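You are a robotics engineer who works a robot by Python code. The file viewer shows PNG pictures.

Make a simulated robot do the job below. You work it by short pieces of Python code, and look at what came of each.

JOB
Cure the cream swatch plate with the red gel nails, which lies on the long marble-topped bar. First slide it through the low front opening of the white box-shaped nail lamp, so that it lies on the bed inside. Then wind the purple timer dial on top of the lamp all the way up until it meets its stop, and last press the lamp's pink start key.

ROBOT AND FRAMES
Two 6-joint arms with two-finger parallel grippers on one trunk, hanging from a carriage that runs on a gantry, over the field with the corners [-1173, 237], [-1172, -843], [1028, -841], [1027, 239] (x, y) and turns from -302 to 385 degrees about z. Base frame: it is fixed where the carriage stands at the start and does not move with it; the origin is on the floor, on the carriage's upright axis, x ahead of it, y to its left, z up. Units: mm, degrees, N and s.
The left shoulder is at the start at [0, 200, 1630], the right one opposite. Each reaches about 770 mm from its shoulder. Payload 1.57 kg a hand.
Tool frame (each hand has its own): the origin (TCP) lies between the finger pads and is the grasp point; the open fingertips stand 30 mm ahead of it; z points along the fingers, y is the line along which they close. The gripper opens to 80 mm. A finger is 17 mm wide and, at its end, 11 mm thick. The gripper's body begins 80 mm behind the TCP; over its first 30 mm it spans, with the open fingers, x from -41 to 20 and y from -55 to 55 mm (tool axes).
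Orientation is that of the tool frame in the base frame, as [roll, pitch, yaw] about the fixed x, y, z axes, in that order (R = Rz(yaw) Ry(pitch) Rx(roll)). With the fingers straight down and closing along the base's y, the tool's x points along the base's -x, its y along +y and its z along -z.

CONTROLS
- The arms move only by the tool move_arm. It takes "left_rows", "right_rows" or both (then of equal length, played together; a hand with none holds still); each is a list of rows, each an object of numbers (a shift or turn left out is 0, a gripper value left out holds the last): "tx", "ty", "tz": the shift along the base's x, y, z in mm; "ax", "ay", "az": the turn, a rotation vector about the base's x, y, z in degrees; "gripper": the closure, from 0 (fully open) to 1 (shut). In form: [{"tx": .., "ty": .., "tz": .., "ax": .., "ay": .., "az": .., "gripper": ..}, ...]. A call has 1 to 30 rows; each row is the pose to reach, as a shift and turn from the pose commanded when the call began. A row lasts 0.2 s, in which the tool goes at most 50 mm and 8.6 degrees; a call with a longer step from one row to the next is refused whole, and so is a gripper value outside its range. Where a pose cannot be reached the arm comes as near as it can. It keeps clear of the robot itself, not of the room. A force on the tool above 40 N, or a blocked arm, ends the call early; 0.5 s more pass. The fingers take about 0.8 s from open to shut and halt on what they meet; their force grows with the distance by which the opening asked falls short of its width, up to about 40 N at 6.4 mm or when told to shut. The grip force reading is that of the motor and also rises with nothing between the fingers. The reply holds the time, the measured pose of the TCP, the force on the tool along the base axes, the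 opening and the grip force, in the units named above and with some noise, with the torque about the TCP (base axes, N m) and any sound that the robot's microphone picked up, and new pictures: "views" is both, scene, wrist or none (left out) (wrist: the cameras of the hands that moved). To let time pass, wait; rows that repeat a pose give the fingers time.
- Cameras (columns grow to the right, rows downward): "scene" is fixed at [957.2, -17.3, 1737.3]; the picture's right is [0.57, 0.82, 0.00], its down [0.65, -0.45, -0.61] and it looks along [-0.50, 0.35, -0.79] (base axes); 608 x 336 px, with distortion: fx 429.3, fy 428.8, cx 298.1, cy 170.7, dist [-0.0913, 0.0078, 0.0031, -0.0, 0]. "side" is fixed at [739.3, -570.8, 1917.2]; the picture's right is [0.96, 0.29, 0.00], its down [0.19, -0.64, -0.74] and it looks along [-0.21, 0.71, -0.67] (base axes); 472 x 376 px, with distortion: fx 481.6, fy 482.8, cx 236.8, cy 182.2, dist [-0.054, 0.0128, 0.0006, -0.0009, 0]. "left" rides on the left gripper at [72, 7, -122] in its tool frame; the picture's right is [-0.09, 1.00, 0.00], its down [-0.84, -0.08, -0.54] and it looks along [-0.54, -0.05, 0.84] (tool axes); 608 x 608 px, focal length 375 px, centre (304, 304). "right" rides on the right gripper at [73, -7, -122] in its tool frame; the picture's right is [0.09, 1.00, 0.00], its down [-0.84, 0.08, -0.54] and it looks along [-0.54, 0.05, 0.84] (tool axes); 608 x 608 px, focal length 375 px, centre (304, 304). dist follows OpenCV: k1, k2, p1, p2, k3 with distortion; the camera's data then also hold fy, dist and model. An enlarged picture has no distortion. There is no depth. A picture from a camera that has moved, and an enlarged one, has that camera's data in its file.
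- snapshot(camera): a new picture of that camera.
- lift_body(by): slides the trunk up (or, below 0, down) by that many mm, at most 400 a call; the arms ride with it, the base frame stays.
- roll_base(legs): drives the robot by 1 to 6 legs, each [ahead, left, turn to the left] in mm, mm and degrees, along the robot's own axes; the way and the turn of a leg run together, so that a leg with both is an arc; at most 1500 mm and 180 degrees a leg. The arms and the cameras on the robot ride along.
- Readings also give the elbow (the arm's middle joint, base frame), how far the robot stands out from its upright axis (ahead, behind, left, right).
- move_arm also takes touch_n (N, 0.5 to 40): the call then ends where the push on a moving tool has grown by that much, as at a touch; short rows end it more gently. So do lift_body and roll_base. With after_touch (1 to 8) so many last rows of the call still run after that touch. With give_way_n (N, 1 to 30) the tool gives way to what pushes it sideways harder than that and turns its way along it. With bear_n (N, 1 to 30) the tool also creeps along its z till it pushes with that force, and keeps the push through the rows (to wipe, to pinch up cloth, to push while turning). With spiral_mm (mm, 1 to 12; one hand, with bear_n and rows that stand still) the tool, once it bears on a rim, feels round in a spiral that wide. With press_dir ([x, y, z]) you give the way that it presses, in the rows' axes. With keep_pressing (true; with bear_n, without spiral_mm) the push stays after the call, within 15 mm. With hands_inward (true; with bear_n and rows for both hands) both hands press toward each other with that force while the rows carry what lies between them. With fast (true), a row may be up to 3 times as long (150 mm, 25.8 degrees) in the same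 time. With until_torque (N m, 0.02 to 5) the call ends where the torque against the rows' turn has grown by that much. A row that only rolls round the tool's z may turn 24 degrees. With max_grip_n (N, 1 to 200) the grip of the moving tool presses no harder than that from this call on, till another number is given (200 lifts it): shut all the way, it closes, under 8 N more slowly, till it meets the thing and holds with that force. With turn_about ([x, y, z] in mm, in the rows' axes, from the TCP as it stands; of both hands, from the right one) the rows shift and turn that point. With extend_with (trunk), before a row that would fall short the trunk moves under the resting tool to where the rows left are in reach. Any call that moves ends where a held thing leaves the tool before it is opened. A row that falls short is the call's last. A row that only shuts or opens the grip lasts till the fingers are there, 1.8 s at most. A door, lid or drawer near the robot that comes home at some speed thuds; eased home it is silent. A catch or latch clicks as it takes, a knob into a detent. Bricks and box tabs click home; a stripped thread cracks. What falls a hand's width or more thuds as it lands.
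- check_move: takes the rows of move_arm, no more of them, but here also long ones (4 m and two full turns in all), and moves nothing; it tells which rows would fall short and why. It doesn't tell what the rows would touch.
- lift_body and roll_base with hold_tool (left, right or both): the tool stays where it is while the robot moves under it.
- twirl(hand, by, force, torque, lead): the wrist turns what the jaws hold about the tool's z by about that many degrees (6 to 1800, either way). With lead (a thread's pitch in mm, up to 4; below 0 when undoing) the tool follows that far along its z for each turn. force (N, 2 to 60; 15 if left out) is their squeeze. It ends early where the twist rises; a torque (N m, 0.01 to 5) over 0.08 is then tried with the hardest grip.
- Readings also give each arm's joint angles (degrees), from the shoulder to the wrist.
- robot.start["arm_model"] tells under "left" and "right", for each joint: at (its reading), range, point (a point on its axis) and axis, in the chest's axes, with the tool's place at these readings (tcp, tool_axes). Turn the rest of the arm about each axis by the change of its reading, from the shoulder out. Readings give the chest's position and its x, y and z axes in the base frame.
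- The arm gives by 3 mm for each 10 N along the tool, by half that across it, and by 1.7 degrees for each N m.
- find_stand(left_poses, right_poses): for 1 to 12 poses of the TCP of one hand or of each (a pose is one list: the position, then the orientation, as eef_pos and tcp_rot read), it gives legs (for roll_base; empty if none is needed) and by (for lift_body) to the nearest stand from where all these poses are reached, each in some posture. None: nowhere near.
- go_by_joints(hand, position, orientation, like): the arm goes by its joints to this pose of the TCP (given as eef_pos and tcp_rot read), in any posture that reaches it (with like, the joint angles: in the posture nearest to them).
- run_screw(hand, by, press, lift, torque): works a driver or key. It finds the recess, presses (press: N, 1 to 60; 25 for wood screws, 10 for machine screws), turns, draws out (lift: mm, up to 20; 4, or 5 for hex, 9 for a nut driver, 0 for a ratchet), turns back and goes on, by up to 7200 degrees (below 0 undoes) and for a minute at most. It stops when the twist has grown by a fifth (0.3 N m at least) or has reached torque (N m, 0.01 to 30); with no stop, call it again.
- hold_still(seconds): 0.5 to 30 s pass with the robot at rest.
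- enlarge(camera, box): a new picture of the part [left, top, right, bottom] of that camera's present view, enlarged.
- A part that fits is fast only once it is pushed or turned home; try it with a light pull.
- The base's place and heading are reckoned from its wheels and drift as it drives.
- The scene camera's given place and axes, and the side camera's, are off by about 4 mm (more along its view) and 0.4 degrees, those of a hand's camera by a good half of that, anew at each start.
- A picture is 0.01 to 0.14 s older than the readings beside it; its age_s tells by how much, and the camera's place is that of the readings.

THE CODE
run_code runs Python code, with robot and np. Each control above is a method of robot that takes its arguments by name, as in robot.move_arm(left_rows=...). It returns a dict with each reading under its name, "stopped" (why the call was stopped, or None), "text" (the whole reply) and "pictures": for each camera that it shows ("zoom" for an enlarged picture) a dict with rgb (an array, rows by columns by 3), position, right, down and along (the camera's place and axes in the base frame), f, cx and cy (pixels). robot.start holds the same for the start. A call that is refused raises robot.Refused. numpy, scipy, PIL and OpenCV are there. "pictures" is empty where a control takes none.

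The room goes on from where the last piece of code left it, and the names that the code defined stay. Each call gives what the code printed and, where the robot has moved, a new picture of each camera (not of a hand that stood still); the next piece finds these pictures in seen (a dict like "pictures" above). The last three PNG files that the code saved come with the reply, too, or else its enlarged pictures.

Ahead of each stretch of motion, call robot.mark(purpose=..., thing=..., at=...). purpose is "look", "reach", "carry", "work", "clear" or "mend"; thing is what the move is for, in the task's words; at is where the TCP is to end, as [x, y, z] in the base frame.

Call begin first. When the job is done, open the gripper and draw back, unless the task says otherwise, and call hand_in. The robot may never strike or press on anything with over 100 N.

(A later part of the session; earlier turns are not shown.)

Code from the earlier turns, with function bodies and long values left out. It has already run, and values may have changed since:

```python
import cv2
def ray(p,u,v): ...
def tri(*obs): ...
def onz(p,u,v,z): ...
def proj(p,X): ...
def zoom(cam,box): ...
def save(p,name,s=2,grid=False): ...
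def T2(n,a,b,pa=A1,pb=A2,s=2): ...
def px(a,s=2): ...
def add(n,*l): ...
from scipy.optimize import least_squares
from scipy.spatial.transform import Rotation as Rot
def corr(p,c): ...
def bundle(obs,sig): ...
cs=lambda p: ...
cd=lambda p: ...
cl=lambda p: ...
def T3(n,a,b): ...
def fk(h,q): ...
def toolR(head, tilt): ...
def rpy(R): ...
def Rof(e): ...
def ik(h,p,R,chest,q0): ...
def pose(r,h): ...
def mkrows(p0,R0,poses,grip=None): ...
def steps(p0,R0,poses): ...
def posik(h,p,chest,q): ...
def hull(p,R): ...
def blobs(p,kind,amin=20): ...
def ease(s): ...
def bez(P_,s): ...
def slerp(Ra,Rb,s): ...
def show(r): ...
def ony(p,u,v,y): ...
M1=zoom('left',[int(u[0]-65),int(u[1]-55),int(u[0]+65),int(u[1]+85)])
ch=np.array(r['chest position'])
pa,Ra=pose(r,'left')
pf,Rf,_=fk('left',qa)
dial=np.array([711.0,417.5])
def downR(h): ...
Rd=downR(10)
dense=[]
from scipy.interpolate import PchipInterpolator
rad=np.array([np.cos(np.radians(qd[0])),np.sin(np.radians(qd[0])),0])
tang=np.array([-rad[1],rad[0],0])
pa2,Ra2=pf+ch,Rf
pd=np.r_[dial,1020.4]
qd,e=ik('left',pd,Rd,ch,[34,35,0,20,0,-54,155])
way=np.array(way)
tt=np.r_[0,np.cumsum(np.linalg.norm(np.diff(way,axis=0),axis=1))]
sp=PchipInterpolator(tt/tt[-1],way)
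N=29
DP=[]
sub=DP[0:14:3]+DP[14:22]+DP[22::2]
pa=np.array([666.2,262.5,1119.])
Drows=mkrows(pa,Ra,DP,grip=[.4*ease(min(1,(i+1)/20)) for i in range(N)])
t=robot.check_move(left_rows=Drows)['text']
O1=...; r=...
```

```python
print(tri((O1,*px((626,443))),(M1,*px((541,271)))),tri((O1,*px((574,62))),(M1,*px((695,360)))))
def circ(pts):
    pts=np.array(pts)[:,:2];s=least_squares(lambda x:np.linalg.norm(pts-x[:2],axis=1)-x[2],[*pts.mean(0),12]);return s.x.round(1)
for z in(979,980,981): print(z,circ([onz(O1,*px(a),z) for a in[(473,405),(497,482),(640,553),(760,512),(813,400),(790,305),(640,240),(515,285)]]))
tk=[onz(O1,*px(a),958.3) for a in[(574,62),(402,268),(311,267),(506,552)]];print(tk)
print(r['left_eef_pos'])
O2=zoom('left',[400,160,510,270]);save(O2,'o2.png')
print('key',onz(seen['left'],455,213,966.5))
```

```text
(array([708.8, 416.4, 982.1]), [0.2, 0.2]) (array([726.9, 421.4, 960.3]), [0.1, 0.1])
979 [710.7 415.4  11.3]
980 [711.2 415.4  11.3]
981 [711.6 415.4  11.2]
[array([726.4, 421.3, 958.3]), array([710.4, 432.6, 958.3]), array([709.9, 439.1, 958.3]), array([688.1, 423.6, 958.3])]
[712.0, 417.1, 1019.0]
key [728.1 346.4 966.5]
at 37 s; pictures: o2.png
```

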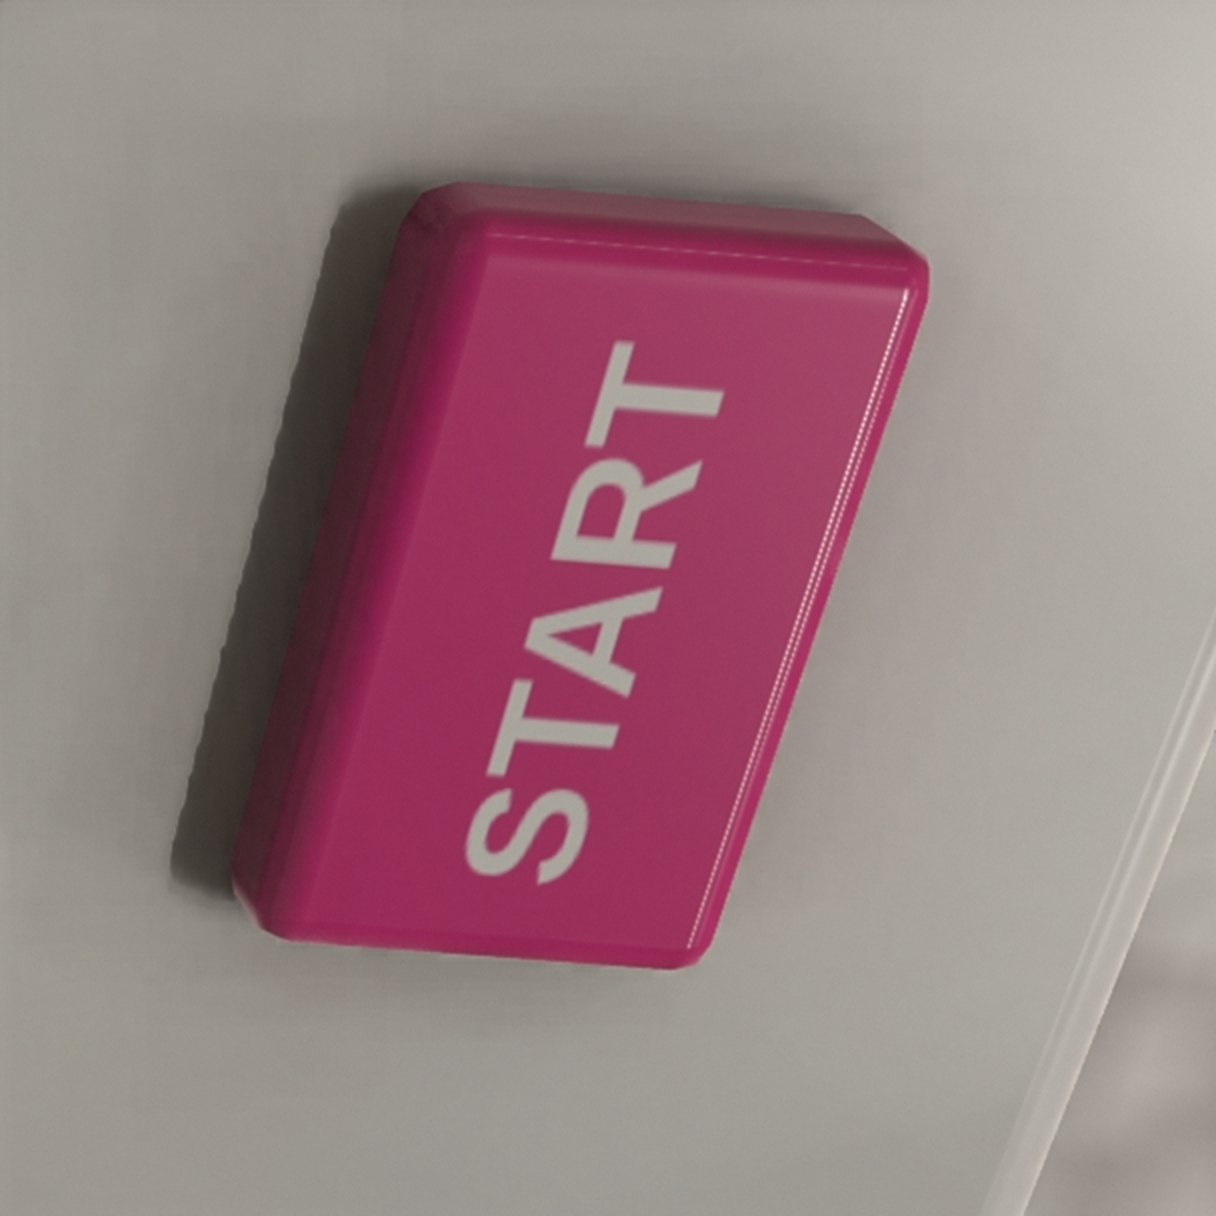

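```python
robot.mark(purpose='reach',thing='purple timer dial',at=[712,416,996])
r=robot.lift_body(by=-23.5,touch_n=5);show(r)
O3=zoom('left',[220,190,390,360]);save(O3,'o3.png')
```

```text
{'stopped': None, 'time': 39.3, 'left_eef_pos': [711.6, 417.4, 997.3], 'left_tcp_rot': [-180.0, 0.1, 10.0], 'left_wrist_force': [-0.1, -0.3, 0.0], 'left_wrist_torque': [-0.01, -0.03, -0.03], 'left_gripper_width': 47.7, 'left_gripper_force': 0.1, 'left_joint angles': [34.2, 38.0, 0.0, 14.5, -0.1, -52.5, 155.6], 'left_elbow': [570.6, 321.4, 1391.5], 'chest position': [399.2, 3.6, 1609.4]}
at 39 s; pictures: scene, right, left, side, o3.png
```

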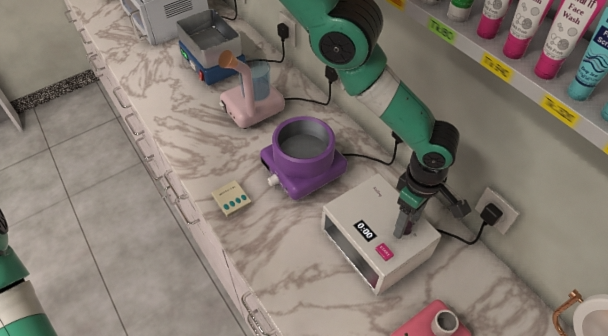

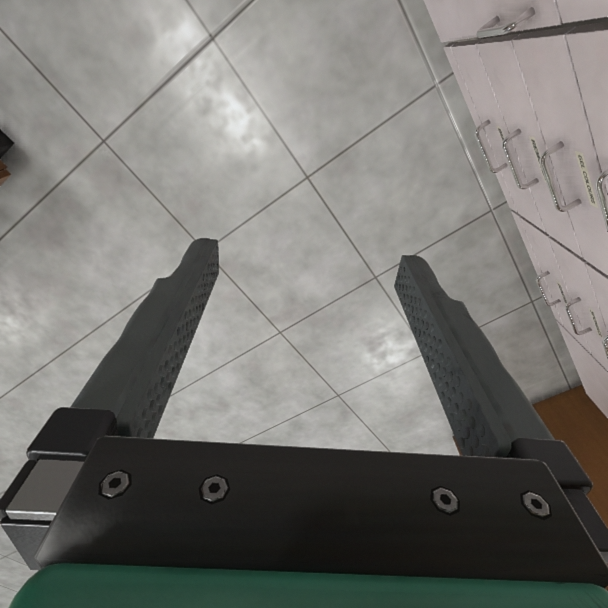

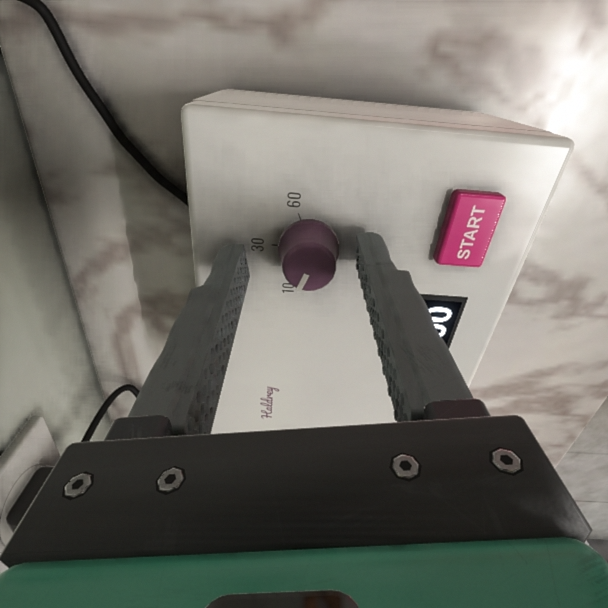

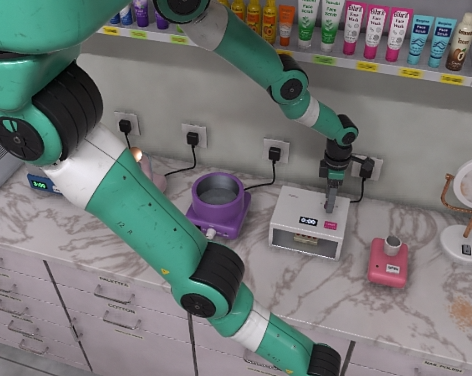

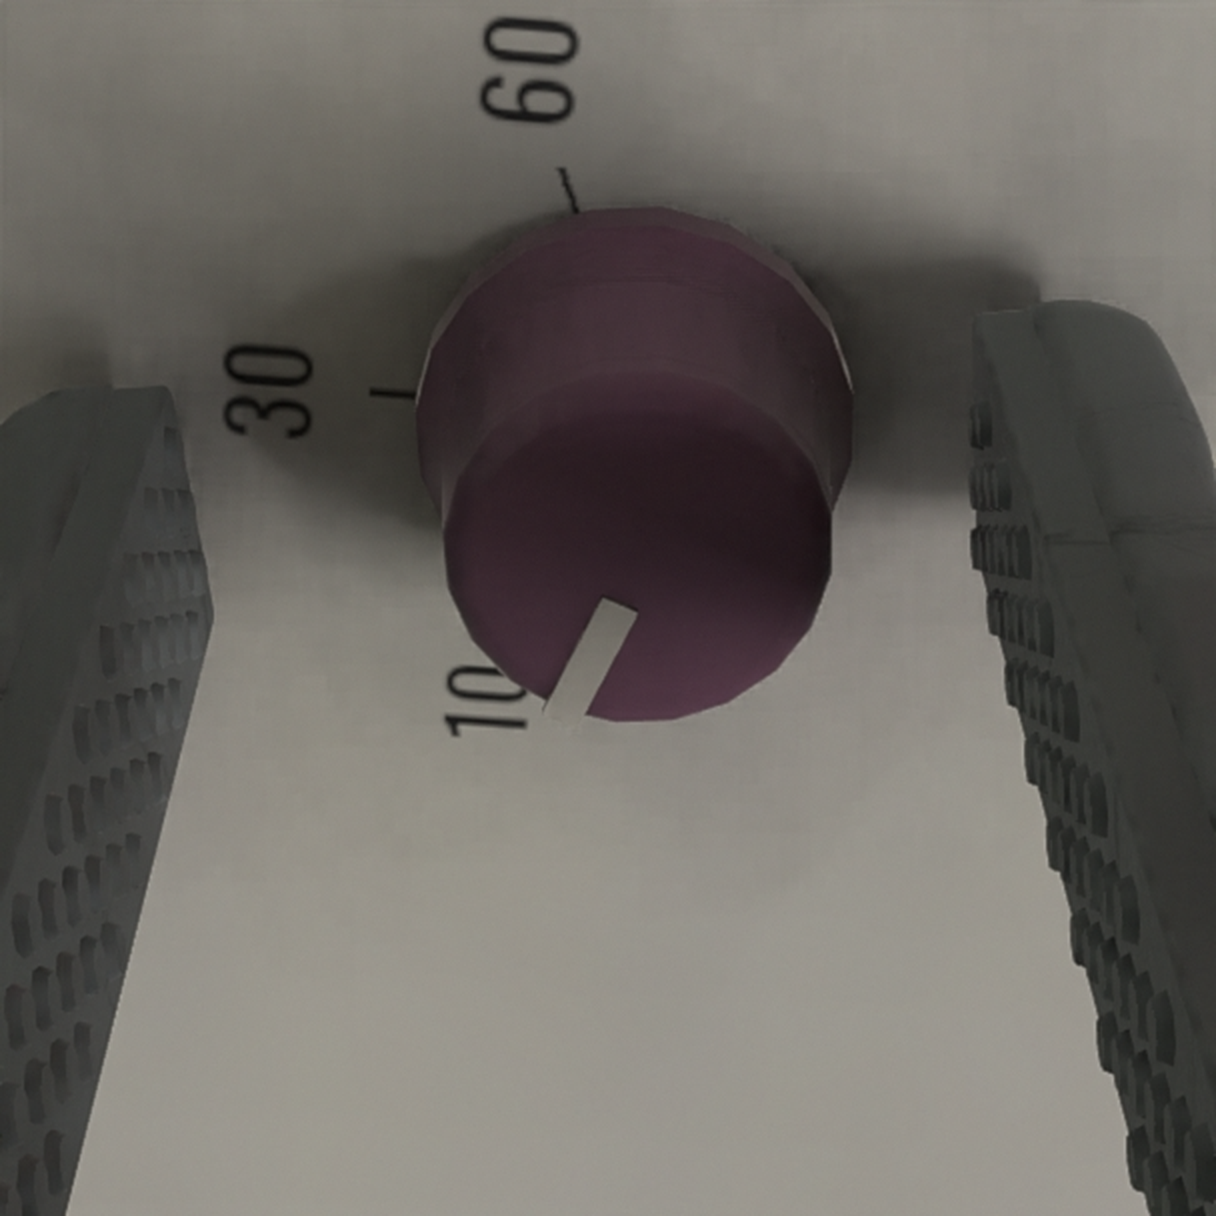

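```python
cs_=[circ([onz(O3,*px(a),z) for a in[(446,555),(475,645),(640,721),(775,672),(832,550),(800,440),(635,375),(495,435)]]) for z in(980,981,982)];print(cs_)
d=cs_[1][:2]-np.array(r['left_eef_pos'][:2]);print(d)
d=np.clip(d,-2.5,2.5)
robot.mark(purpose='reach',thing='purple timer dial',at=[712,415,997])
r=robot.move_arm(left_rows=[dict(tx=d[0],ty=d[1],tz=-.8,gripper=.5),dict(tx=d[0],ty=d[1],tz=-.8,gripper=.85)],max_grip_n=18);show(r)
```

```text
[array([711.2, 414.8,  11.3]), array([711.7, 414.9,  11.2]), array([712.2, 414.9,  11.1])]
[ 0.1 -2.5]
{'stopped': None, 'time': 41.0, 'left_eef_pos': [711.7, 413.7, 995.8], 'left_tcp_rot': [179.9, 0.1, 9.9], 'left_wrist_force': [0.1, -4.0, 2.5], 'left_wrist_torque': [0.0, 0.05, 0.01], 'left_gripper_width': 26.3, 'left_gripper_force': 15.8, 'left_joint angles': [33.9, 39.7, 0.0, 10.6, 0.0, -50.3, 155.8], 'left_elbow': [579.1, 324.6, 1397.7], 'chest position': [399.2, 3.2, 1609.0]}
at 41 s; pictures: scene, left, side
```

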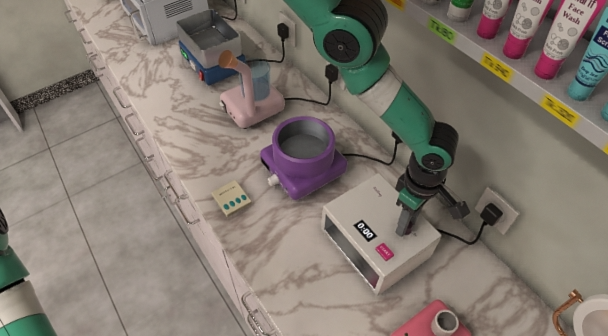

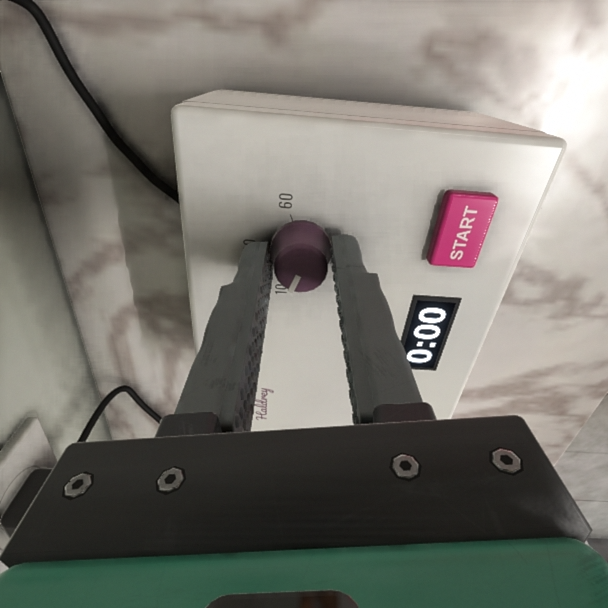

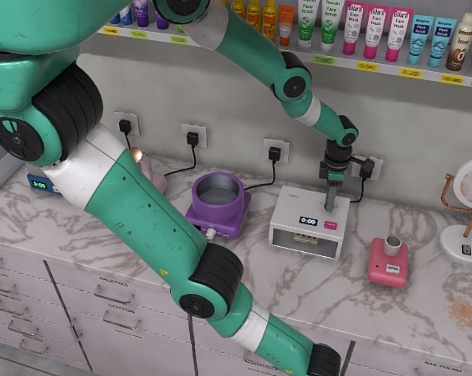

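```python
inc=[3,6]+[8.5]*13+[7,5,4]+[3]*8
ang=np.cumsum(inc);print(len(ang),ang[-1])
rows=[{'az':-float(a)} for a in ang]
t=robot.check_move(left_rows=rows)['text'];print(t)
if t.startswith('every'):
    robot.mark(purpose='work',thing='purple timer dial',at=[712,414,996])
    r=robot.move_arm(left_rows=rows,until_torque=0.18);print(r['text'])
    Q1=zoom('left',[220,190,390,360]);save(Q1,'q1.png')
```

```text
26 159.5
every row is in reach
time: 45.9
left_eef_pos: [710.7, 415.1, 996.0]
left_tcp_rot: [-179.5, 0.0, -133.5]
left_wrist_force: [1.9, 0.2, 1.5]
left_wrist_torque: [0.0, -0.06, -0.03]
left_gripper_width: 26.2
left_gripper_force: 15.9
left_joint angles: [34.1, 40.7, 0.0, 8.2, 0.6, -48.8, 11.7]
left_elbow: [580.4, 329.9, 1400.8]
right_eef_pos: [758.2, -195.3, 979.8]
right_tcp_rot: [179.9, -0.1, 139.8]
right_wrist_force: [0.4, -0.3, 0.1]
right_wrist_torque: [0.0, 0.01, 0.02]
right_gripper_width: 79.9
right_gripper_force: 0.1
right_joint angles: [0.1, 30.6, 0.0, 25.2, 0.2, -55.9, 40.2]
right_elbow: [584.6, -196.8, 1367.9]
left joints allow a turn about the tool's z of: [180.0, -160.0]
trunk travel left (down, up): [-608.0, 28.0]
robot x, y, heading: [397.0, 5.0, 0.1]
stands out: [404.0, 94.0, 462.0, 263.0]
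chest position: [398.9, 3.4, 1609.3]
chest axes: [[1.0, 0.0034, 0.0001], [-0.0034, 1.0, 0.0001], [-0.0001, -0.0001, 1.0]]
heard: click, click
stopped in row 23 (left hand): the torque grew by the amount asked; the commanded pose is now the measured one
at 46 s; pictures: scene, left, side, q1.png
```

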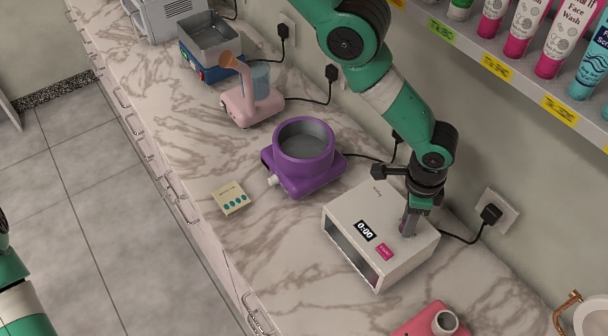

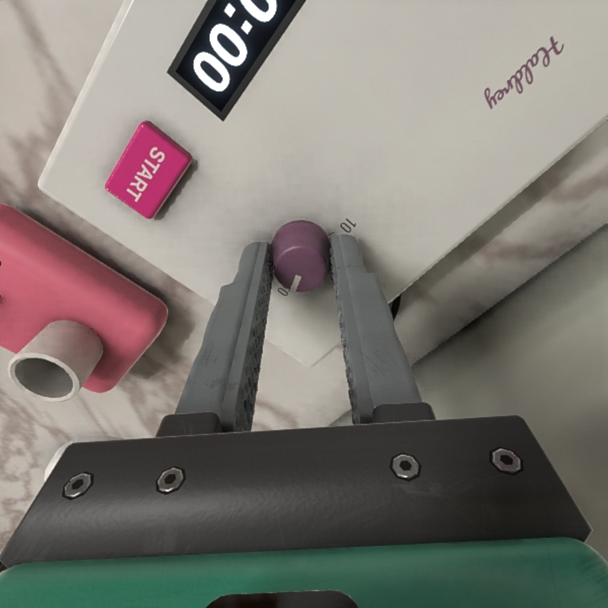

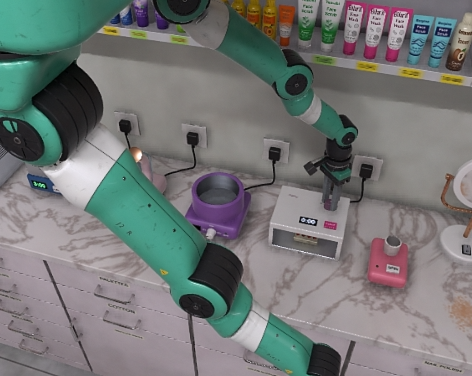

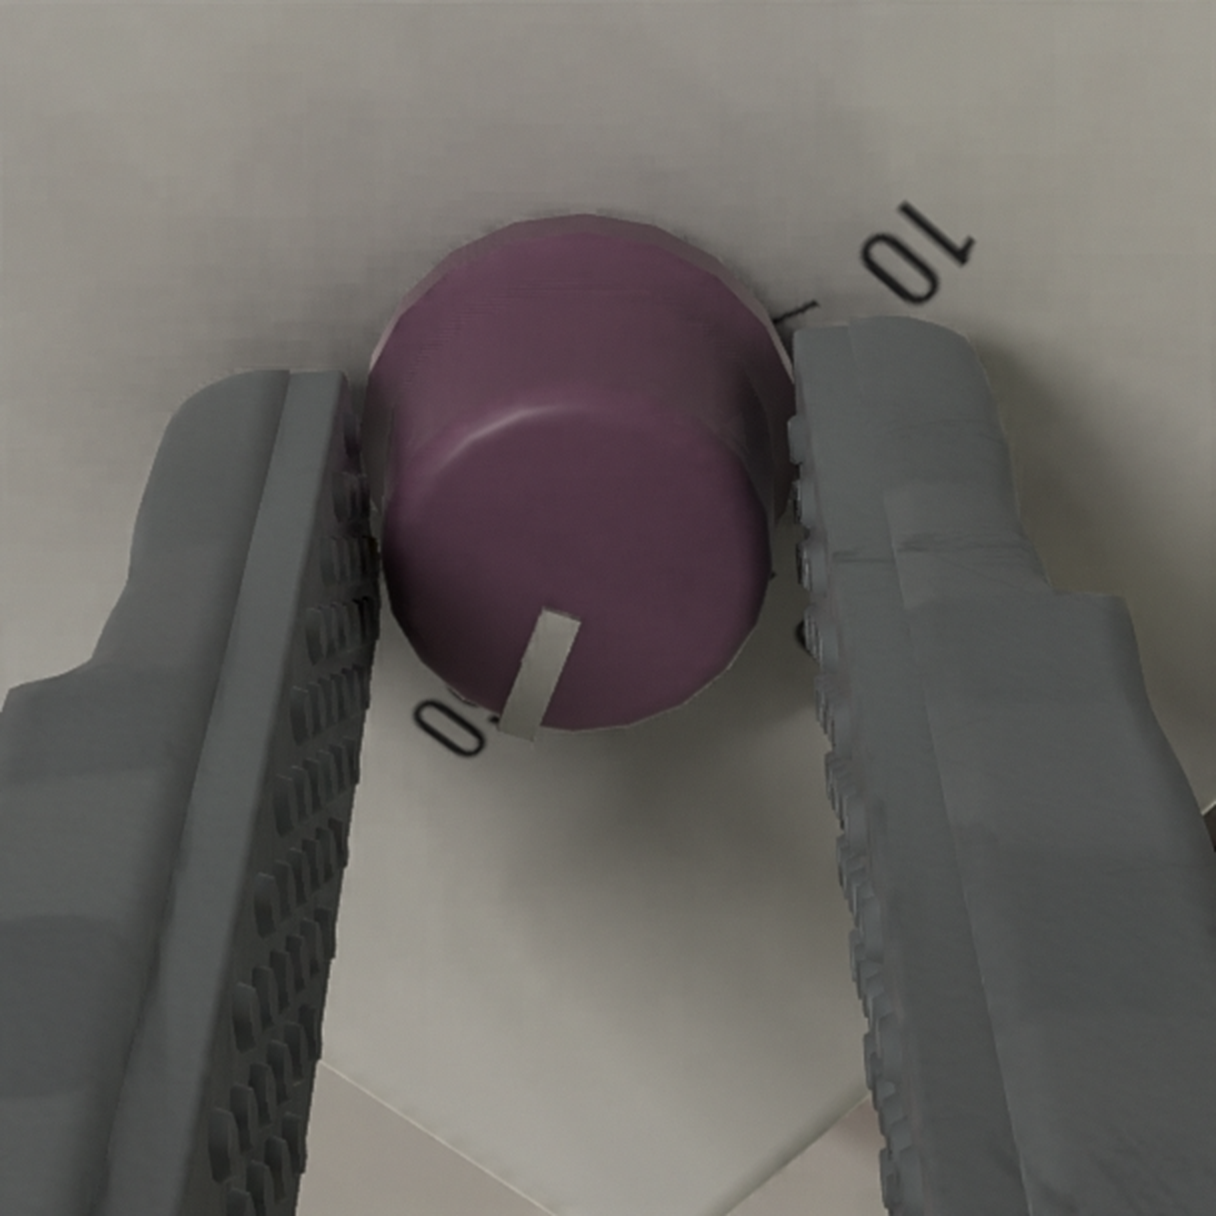

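```python
a,b=onz(Q1,*px((562,614)),981.5),onz(Q1,*px((516,736)),981.5);print('pointer',np.degrees(np.arctan2(*(b-a)[1::-1])))
print('key',onz(seen['left'],146,169,967))
robot.mark(purpose='clear',thing='purple timer dial',at=[711,415,1021])
r=robot.move_arm(left_rows=[{'gripper':.5}]);show(r)
if r['left_gripper_width']>35:
    r=robot.lift_body(by=25);show(r)
    Q2=zoom('left',[220,170,390,340]);save(Q2,'q2.png')
```

```text
pointer 22.416147479343362
key [723.5 343.7 967. ]
{'stopped': None, 'time': 46.6, 'left_eef_pos': [710.6, 415.5, 996.3], 'left_tcp_rot': [-179.5, 0.0, -133.5], 'left_wrist_force': [-0.2, 0.9, -0.3], 'left_wrist_torque': [-0.01, 0.01, 0.02], 'left_gripper_width': 40.3, 'left_gripper_force': 0.0, 'left_joint angles': [34.2, 40.8, 0.0, 7.8, 0.6, -48.5, 11.7], 'left_elbow': [582.3, 327.4, 1401.8], 'chest position': [398.9, 3.4, 1609.3]}
{'stopped': None, 'time': 47.6, 'left_eef_pos': [711.9, 414.2, 1020.9], 'left_tcp_rot': [-179.5, 0.0, -133.5], 'left_wrist_force': [-0.1, 0.1, -0.2], 'left_wrist_torque': [-0.03, -0.01, -0.01], 'left_gripper_width': 40.3, 'left_gripper_force': 0.0, 'left_joint angles': [34.1, 40.7, 0.0, 8.0, 0.6, -48.6, 11.7], 'left_elbow': [583.2, 325.8, 1425.5], 'chest position': [399.5, 4.0, 1633.1]}
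at 48 s; pictures: scene, right, left, side, q2.png
```

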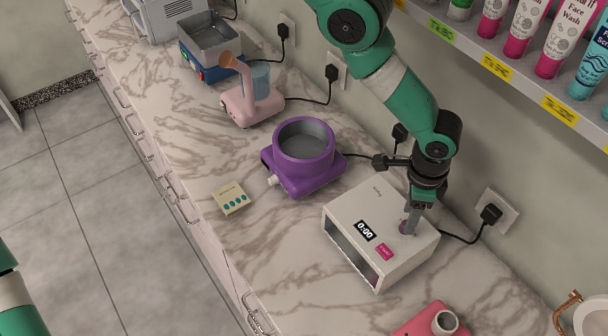

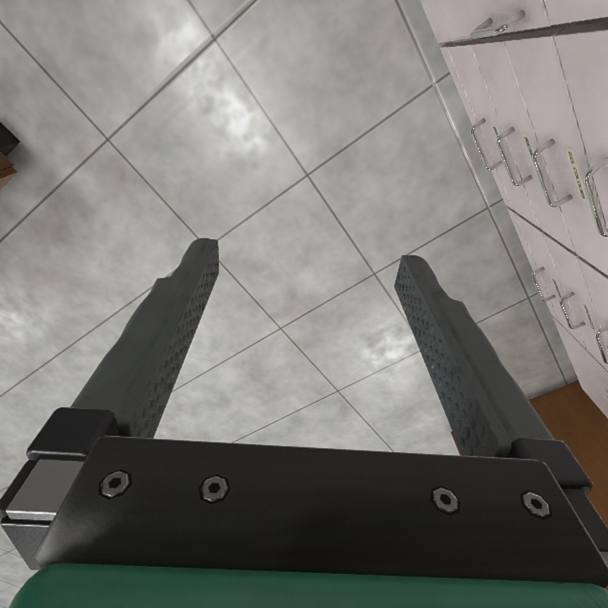

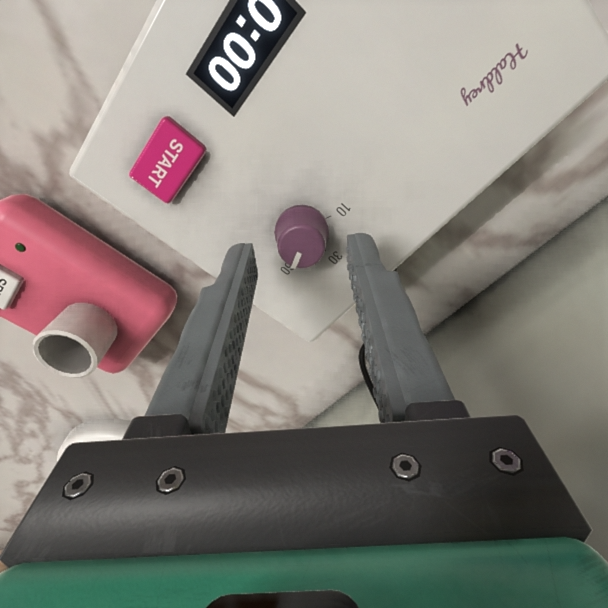

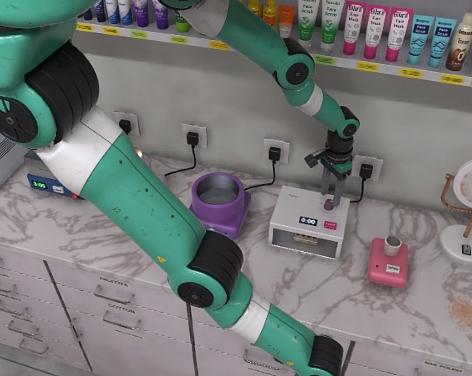

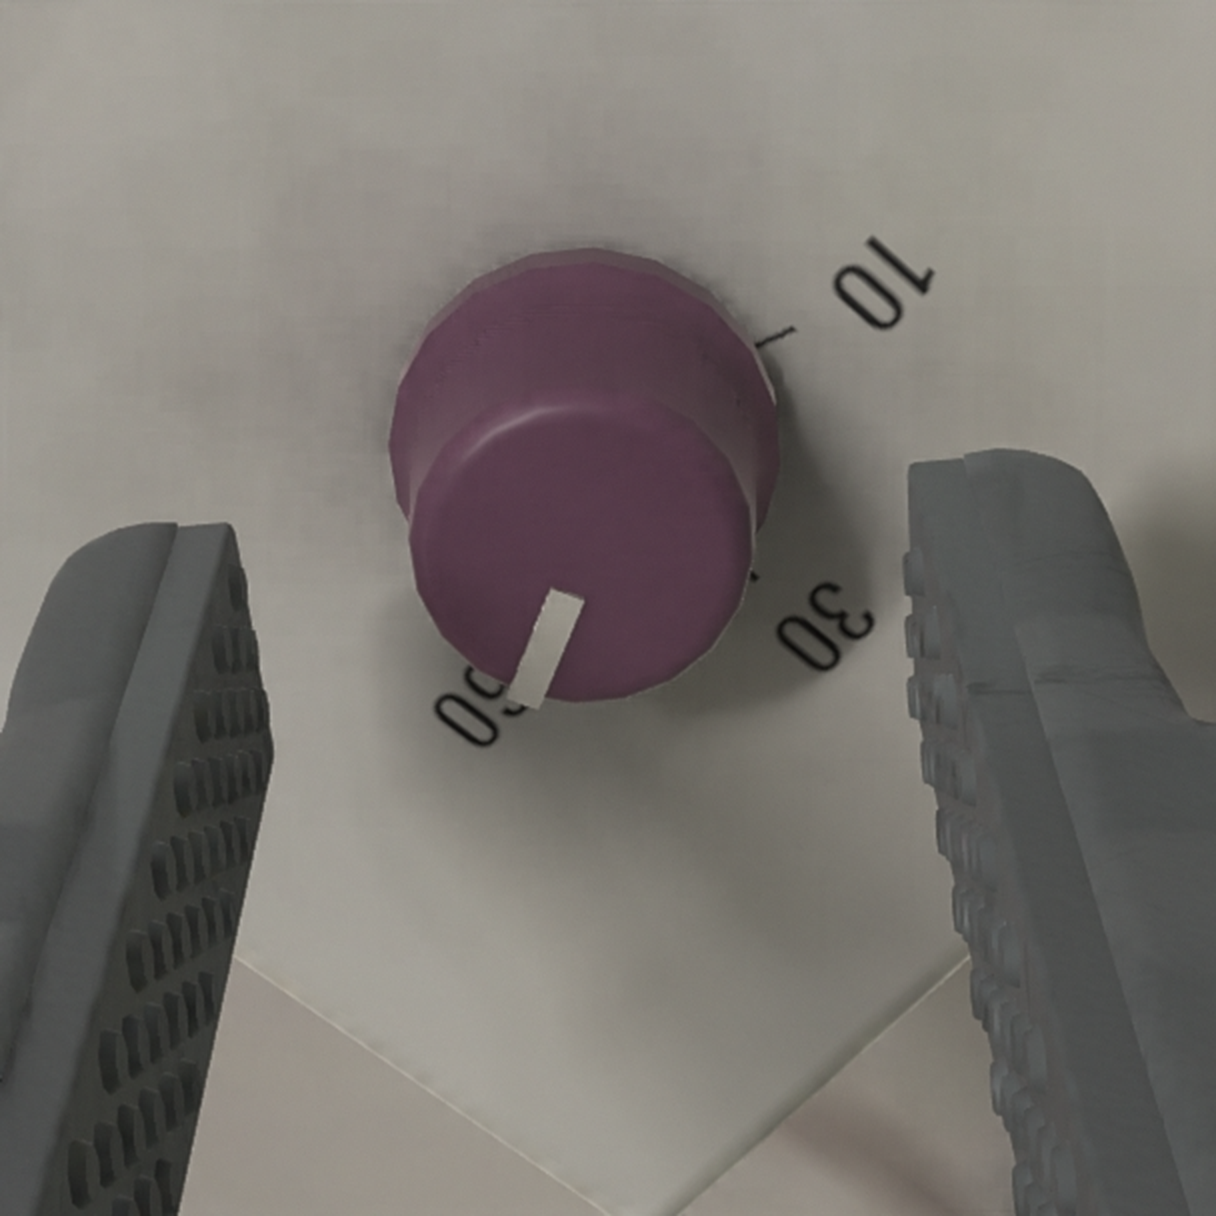

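```python
a,b=onz(Q2,*px((569,592)),981.5),onz(Q2,*px((522,705)),981.5);print('pointer',np.degrees(np.arctan2(*(b-a)[1::-1])))
Q3=zoom('left',[112,105,222,215])
def keyc(p):
    a=p['rgb'].astype(float);m=((a[...,0]>1.8*a[...,1])&(a[...,0]>60)).astype(np.uint8)
    cn=max(cv2.findContours(m,cv2.RETR_EXTERNAL,cv2.CHAIN_APPROX_NONE)[0],key=cv2.contourArea)
    f=np.zeros_like(m);cv2.drawContours(f,[cn],-1,1,-1);f=cv2.erode(f,np.ones((41,41),np.uint8))
    w=(f>0)&(a[...,1]>.75*a[...,0]);v,u=np.nonzero(w);return u.mean(),v.mean()
print('key tri',tri((Q3,*keyc(Q3)),(O2,*keyc(O2))))
key=np.array([726,345.3,967.5])
ch=np.array(r['chest position']);qa=np.array(r['left_joint angles']);pa,Ra=pose(r,'left')
pf,Rf,_=fk('left',qa);print(pf+ch-pa)
hd=np.degrees(np.arctan2(key[1]-ch[1]-199.6,key[0]-ch[0]));rad=np.array([np.cos(np.radians(hd)),np.sin(np.radians(hd)),0]);tang=np.array([-rad[1],rad[0],0])
for lean in(20,24,28):
    Rk=Rot.from_rotvec(-tang*np.radians(lean)).as_matrix()@downR(hd+180)
    pk=key-Rk@[7,0,30]
    print(lean,pk.round(1),[ik('left',pk+[0,0,dz],Rk,ch,[24,10,0,55,0,-45,0]) for dz in(-8,12,25)])
lean=24;Rk=Rot.from_rotvec(-tang*np.radians(lean)).as_matrix()@downR(hd+180);pk=key-Rk@[7,0,30]
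qk,_=ik('left',pk+[0,0,12],Rk,ch,[24,10,0,55,0,-45,0])
N=12;KP=[]
for i in range(1,N+1):
    s_=.5*i/N+.5*ease(i/N);q=qa+(qk-qa)*s_;q[5]-=3.5*np.sin(np.pi*s_);q[0]=qa[0]+(qk[0]-qa[0])*ease(min(1,i/9))
    p,R,_=fk('left',q);KP.append((p+ch,R));print(q.round(0),(p+ch+R@[8.5,0,30]).round(0))
Krows=mkrows(pa,Ra,KP,grip=[min(1,.5+.1*i) for i in range(1,N+1)])
print(steps(pa,Ra,KP),robot.check_move(left_rows=Krows)['text'])
```

```text
pointer 20.256462174523307
key tri (array([726.4, 344.7, 964.3]), [1.2, 1.2])
[ 1.38601171 -0.35482785 -0.97913756]
20 [722.6 343.8 998.1] [(array([ 23.5,   9.3,   0. ,  53.2,   0. , -42.5,  -0. ]), 0.0), (array([ 23.5,   6.4,   0. ,  62.9,   0. , -49.3,  -0. ]), 0.0), (array([ 23.5,   5. ,   0. ,  68.2,   0. , -53.2,  -0. ]), 0.0)]
24 [720.7 343.  997.8] [(array([ 23.5,   6.5,   0. ,  55.3,   0. , -37.8,  -0. ]), 0.0), (array([ 23.5,   3.6,   0. ,  64.8,   0. , -44.4,  -0. ]), 0.0), (array([ 23.5,   2.2,   0. ,  70.1,   0. , -48.3,  -0. ]), 0.0)]
28 [718.7 342.2 997.3] [(array([ 23.5,   4. ,   0. ,  56.3,   0. , -32.3,  -0. ]), 0.0), (array([ 23.5,   1.1,   0. ,  65.8,   0. , -38.9,  -0. ]), 0.0), (array([ 23.5,  -0.4,   0. ,  71.1,   0. , -42.8,  -0. ]), 0.0)]
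[ 34.  39.   0.  11.   1. -49.  11.] [708. 405. 985.]
[ 33.  36.   0.  15.   1. -49.  10.] [710. 399. 980.]
[ 31.  33.   0.  20.   0. -50.   9.] [713. 391. 974.]
[ 30.  30.   0.  25.   0. -50.   8.] [716. 381. 968.]
[ 28.  26.   0.  31.   0. -50.   7.] [718. 370. 963.]
[ 26.  22.   0.  36.   0. -50.   6.] [721. 360. 961.]
[ 25.  18.   0.  42.   0. -49.   5.] [724. 352. 960.]
[ 24.  15.   0.  48.   0. -48.   3.] [725. 346. 961.]
[ 24.  11.   0.  53.   0. -47.   2.] [726. 345. 964.]
[ 24.   8.   0.  58.   0. -46.   1.] [726. 345. 969.]
[ 24.   6.   0.  62.   0. -45.   1.] [725. 345. 974.]
[ 24.   4.   0.  65.   0. -44.   0.] [725. 345. 979.]
(np.float64(12.410256304714098), np.float64(3.754931255930524)) every row is in reach
at 48 s; pictures: scene, side, 113_zoom.png
```

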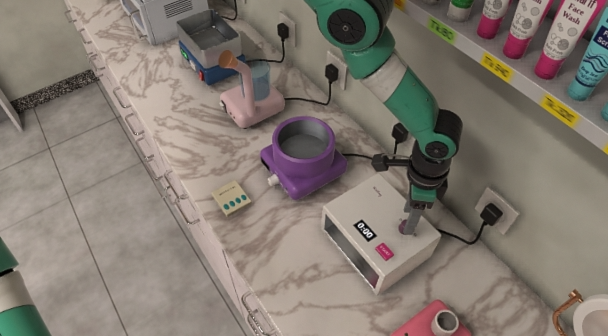

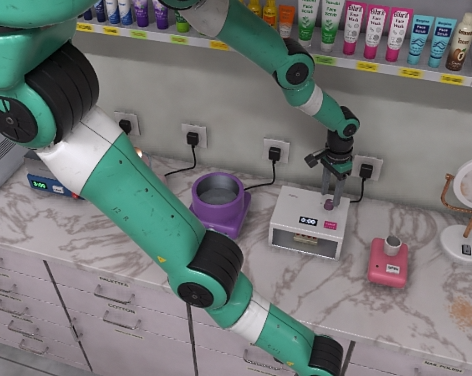

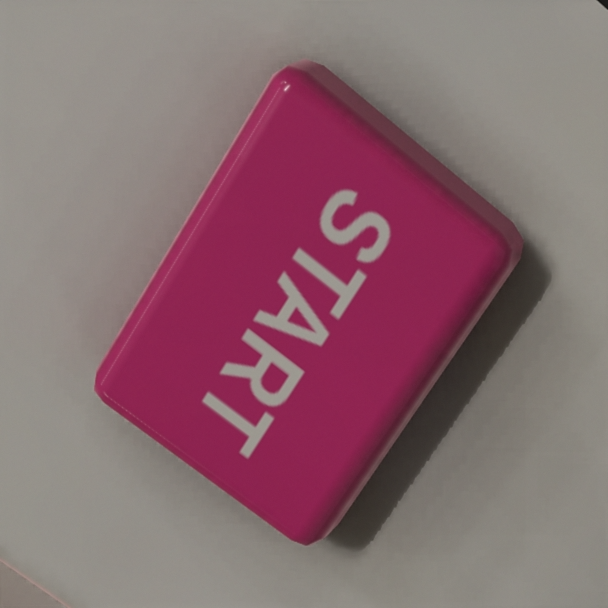

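```python
way=np.array([qa,[32.5,36.5,0,18,0,-54,9],[29.5,32.4,0,26.5,0,-54.6,6],[26.5,26.2,0,37.9,0,-54.6,3],[24,16,0,53.4,0,-52.5,1],[23.5,8.5,0,62,0,-48.3,0],qk])
tt=np.r_[0,np.cumsum(np.linalg.norm(np.diff(way,axis=0),axis=1))];sp=PchipInterpolator(tt/tt[-1],way)
N=13;KP=[]
for i in range(1,N+1):
    q=sp(.5*i/N+.5*ease(i/N));p,R,_=fk('left',q);p=p+ch-(pf+ch-pa)*(1-i/N);KP.append((p,R));print(q.round(0),(p+R@[8.5,0,30]).round(0))
Krows=mkrows(pa,Ra,KP,grip=[min(1,.5+.07*i) for i in range(1,N+1)])
print(steps(pa,Ra,KP),robot.check_move(left_rows=Krows)['text'])
print(robot.check_move(left_rows=mkrows(pa,Ra,KP+[(pk-[0,0,9],Rk),(pk+[0,0,25],Rk)]))['text'])
```

```text
[ 34.  40.   0.  11.   0. -51.  11.] [706. 407. 991.]
[ 33.  38.   0.  14.   0. -53.  10.] [708. 405. 991.]
[ 32.  36.   0.  19.   0. -54.   9.] [716. 403. 991.]
[ 30.  34.   0.  24.   0. -55.   7.] [728. 396. 991.]
[ 29.  31.   0.  30.   0. -55.   5.] [741. 389. 991.]
[ 27.  28.   0.  36.   0. -55.   3.] [750. 382. 991.]
[ 26.  24.   0.  42.   0. -54.   2.] [754. 375. 991.]
[ 25.  20.   0.  47.   0. -54.   2.] [757. 368. 991.]
[ 24.  16.   0.  53.   0. -53.   1.] [756. 363. 991.]
[ 24.  13.   0.  58.   0. -51.   0.] [753. 359. 991.]
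[ 24.   9.   0.  61.   0. -49.   0.] [747. 355. 990.]
[ 24.   6.   0.  64.   0. -47.   0.] [736. 350. 985.]
[ 24.   4.   0.  65.   0. -44.   0.] [725. 345. 979.]
(np.float64(14.335199679544981), np.float64(4.476168148393601)) left hand would fall short: row 6, 7, 8, 9, 10, 11, 12, 13 (row 6: joint 3 at its end (1 is at the shoulder); short by 11.0 mm and 4.0 degrees; another posture of the arm reaches the last pose; with extend_with the robot looks for a place from which the rows are in reach)
every row is in reach
at 48 s; pictures: scene, side
```

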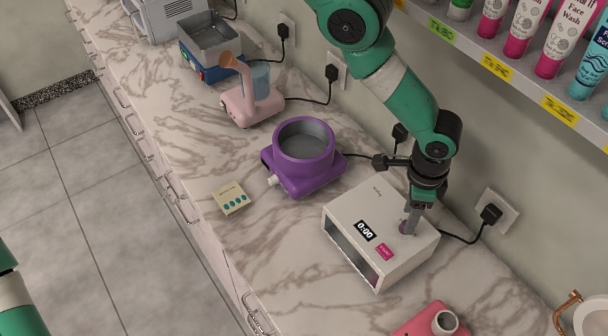

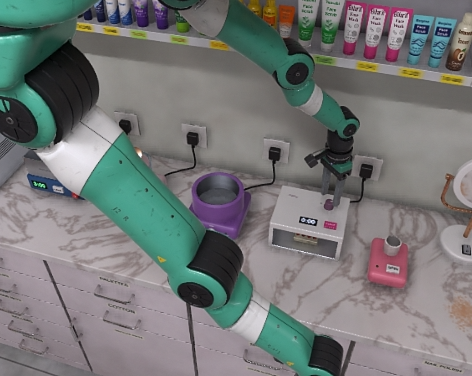

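```python
off=pa-(pf+ch)
def tipik(tip,j4):
    def f(x):
        p,R,_=fk('left',[x[0],x[1],0,j4,0,x[2],qa[6]]);return p+ch+.5*off+R@[0,0,30]-tip
    x=least_squares(f,[24,38,-50]).x;return np.array([x[0],x[1],0,j4,0,x[2],qa[6]])
qk=tipik(np.array([726,345,979.]),9.5);qk[6]=qa[6]+25;print(qk)
N=8;KP=[]
for i in range(1,N+1):
    s_=.4*i/N+.6*ease(i/N);q=qa+(qk-qa)*s_**1.6;q[[0,6]]=(qa+(qk-qa)*s_)[[0,6]]
    p,R,_=fk('left',q);p=p+ch+off*(1-.5*s_);KP.append((p,R));print(q.round(1),(p+R@[0,0,30]).round(0),R[:,2].round(3))
Krows=mkrows(pa,Ra,KP,grip=[min(1,.5+.1*i) for i in range(1,N+1)])
t=robot.check_move(left_rows=Krows)['text'];print(steps(pa,Ra,KP),t)
if t.startswith('every'):
    robot.mark(purpose='reach',thing='pink start key',at=KP[-1][0].round(0).tolist())
    r=robot.move_arm(left_rows=Krows);show(r)
    U1=zoom('left',[220,170,390,340]);save(U1,'u1.png')
```

```text
[ 23.35585567  38.2972466    0.           9.5          0.
 -49.85646943  36.7       ]
[ 33.3  40.7   0.    8.    0.6 -48.6  13.6] [715. 409. 991.] [ 0.005 -0.006 -1.   ]
[ 32.   40.5   0.    8.1   0.6 -48.7  16.5] [718. 402. 990.] [ 0.003 -0.007 -1.   ]
[ 30.4  40.3   0.    8.3   0.5 -48.8  20.2] [722. 392. 989.] [-0.001 -0.008 -1.   ]
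[ 28.7  39.9   0.    8.5   0.4 -49.   24.2] [724. 381. 987.] [-0.007 -0.01  -1.   ]
[ 27.   39.5   0.    8.8   0.3 -49.2  28.2] [726. 369. 985.] [-0.014 -0.012 -1.   ]
[ 25.4  39.    0.    9.1   0.2 -49.5  31.9] [726. 359. 982.] [-0.022 -0.013 -1.   ]
[ 24.2  38.6   0.    9.3   0.1 -49.7  34.8] [726. 350. 980.] [-0.028 -0.014 -0.999]
[ 23.4  38.3   0.    9.5   0.  -49.9  36.7] [726. 345. 979.] [-0.033 -0.014 -0.999]
(np.float64(11.656282149712599), np.float64(2.251295694305525)) every row is in reach
{'stopped': None, 'time': 49.8, 'left_eef_pos': [725.6, 345.5, 1009.5], 'left_tcp_rot': [178.8, -1.6, -119.9], 'left_wrist_force': [0.4, -0.5, -1.1], 'left_wrist_torque': [0.01, -0.01, 0.02], 'left_gripper_width': 0.0, 'left_gripper_force': 31.8, 'left_joint angles': [23.2, 40.6, 0.0, 4.2, -0.1, -46.7, 36.8], 'left_elbow': [601.9, 290.1, 1422.8], 'chest position': [399.5, 4.0, 1632.8]}
at 50 s; pictures: scene, left, side, u1.png
```

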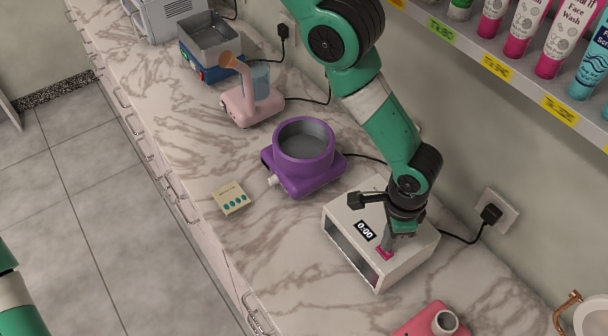

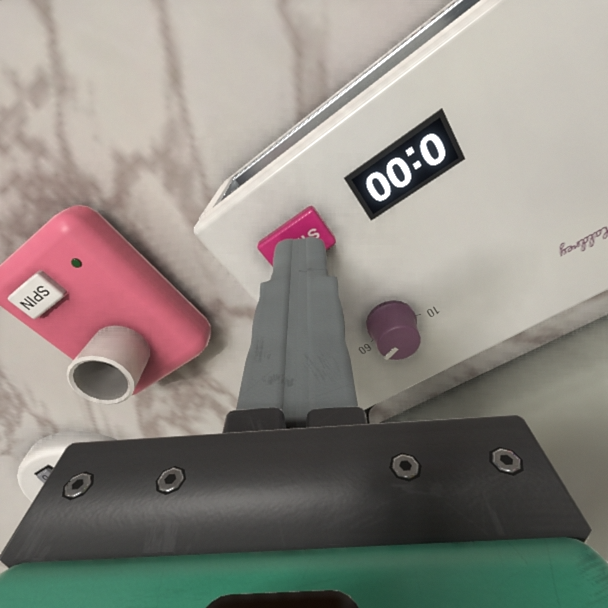

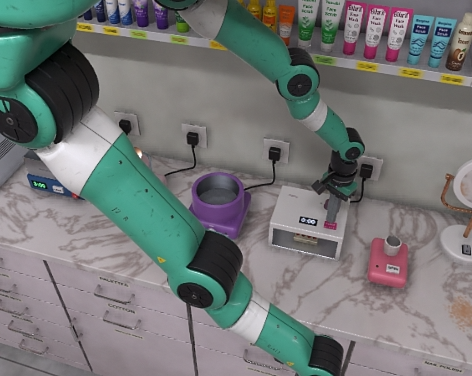

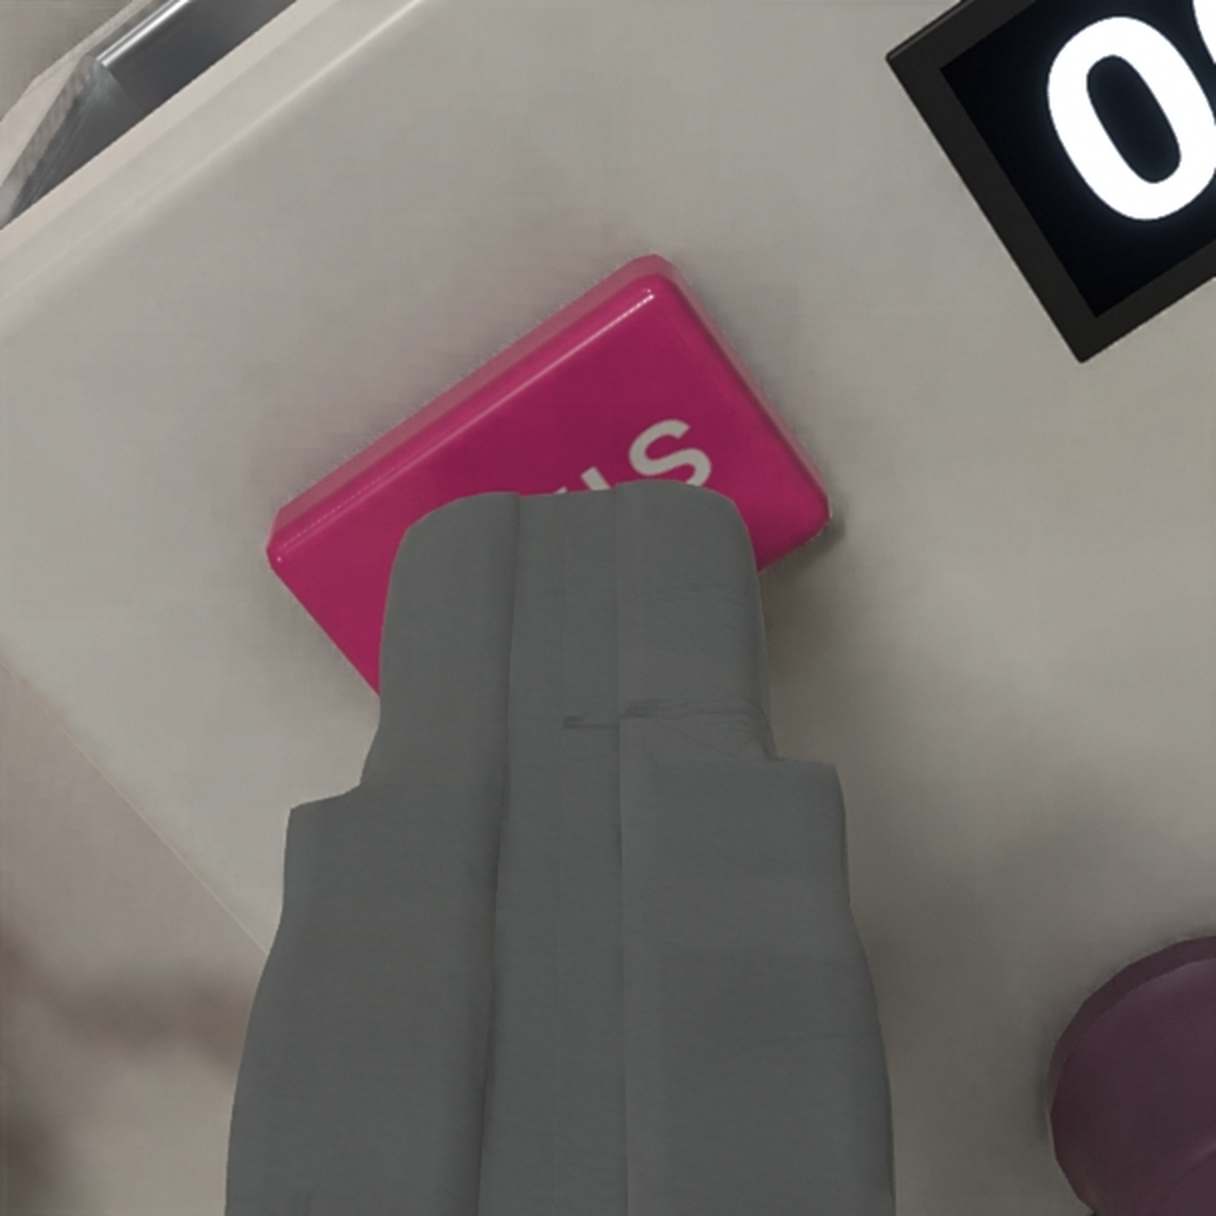

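```python
robot.mark(purpose='work',thing='pink start key',at=[726,345,992])
z0=r['chest position'][2]
r=robot.lift_body(by=-19,touch_n=8);show(r);print([l for l in r['text'].splitlines() if 'heard' in l])
robot.mark(purpose='clear',thing='pink start key',at=[726,345,1011])
r=robot.lift_body(by=round(z0+1.5-r['chest position'][2],1));show(r);print([l for l in r['text'].splitlines() if 'heard' in l])
V1=zoom('side',[260,178,360,268]);save(V1,'v1.png')
```

```text
{'stopped': None, 'time': 52.0, 'left_eef_pos': [725.6, 345.1, 992.1], 'left_tcp_rot': [178.7, -1.8, -120.1], 'left_wrist_force': [-2.3, -1.6, 6.1], 'left_wrist_torque': [-0.05, 0.08, -0.01], 'left_gripper_width': 0.0, 'left_gripper_force': 31.4, 'left_joint angles': [23.2, 39.5, 0.0, 7.1, -0.1, -48.8, 36.6], 'left_elbow': [602.1, 290.4, 1402.7], 'chest position': [398.3, 2.2, 1614.8]}
['heard: click']
{'stopped': None, 'time': 53.0, 'left_eef_pos': [726.3, 344.3, 1011.1], 'left_tcp_rot': [178.7, -1.7, -120.0], 'left_wrist_force': [-0.2, -0.1, 0.5], 'left_wrist_torque': [0.01, 0.01, 0.01], 'left_gripper_width': 0.0, 'left_gripper_force': 31.0, 'left_joint angles': [23.3, 39.2, 0.0, 7.5, -0.1, -48.9, 36.5], 'left_elbow': [597.9, 290.5, 1420.0], 'chest position': [398.8, 3.6, 1634.8]}
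[]
at 53 s; pictures: scene, side, v1.png
```

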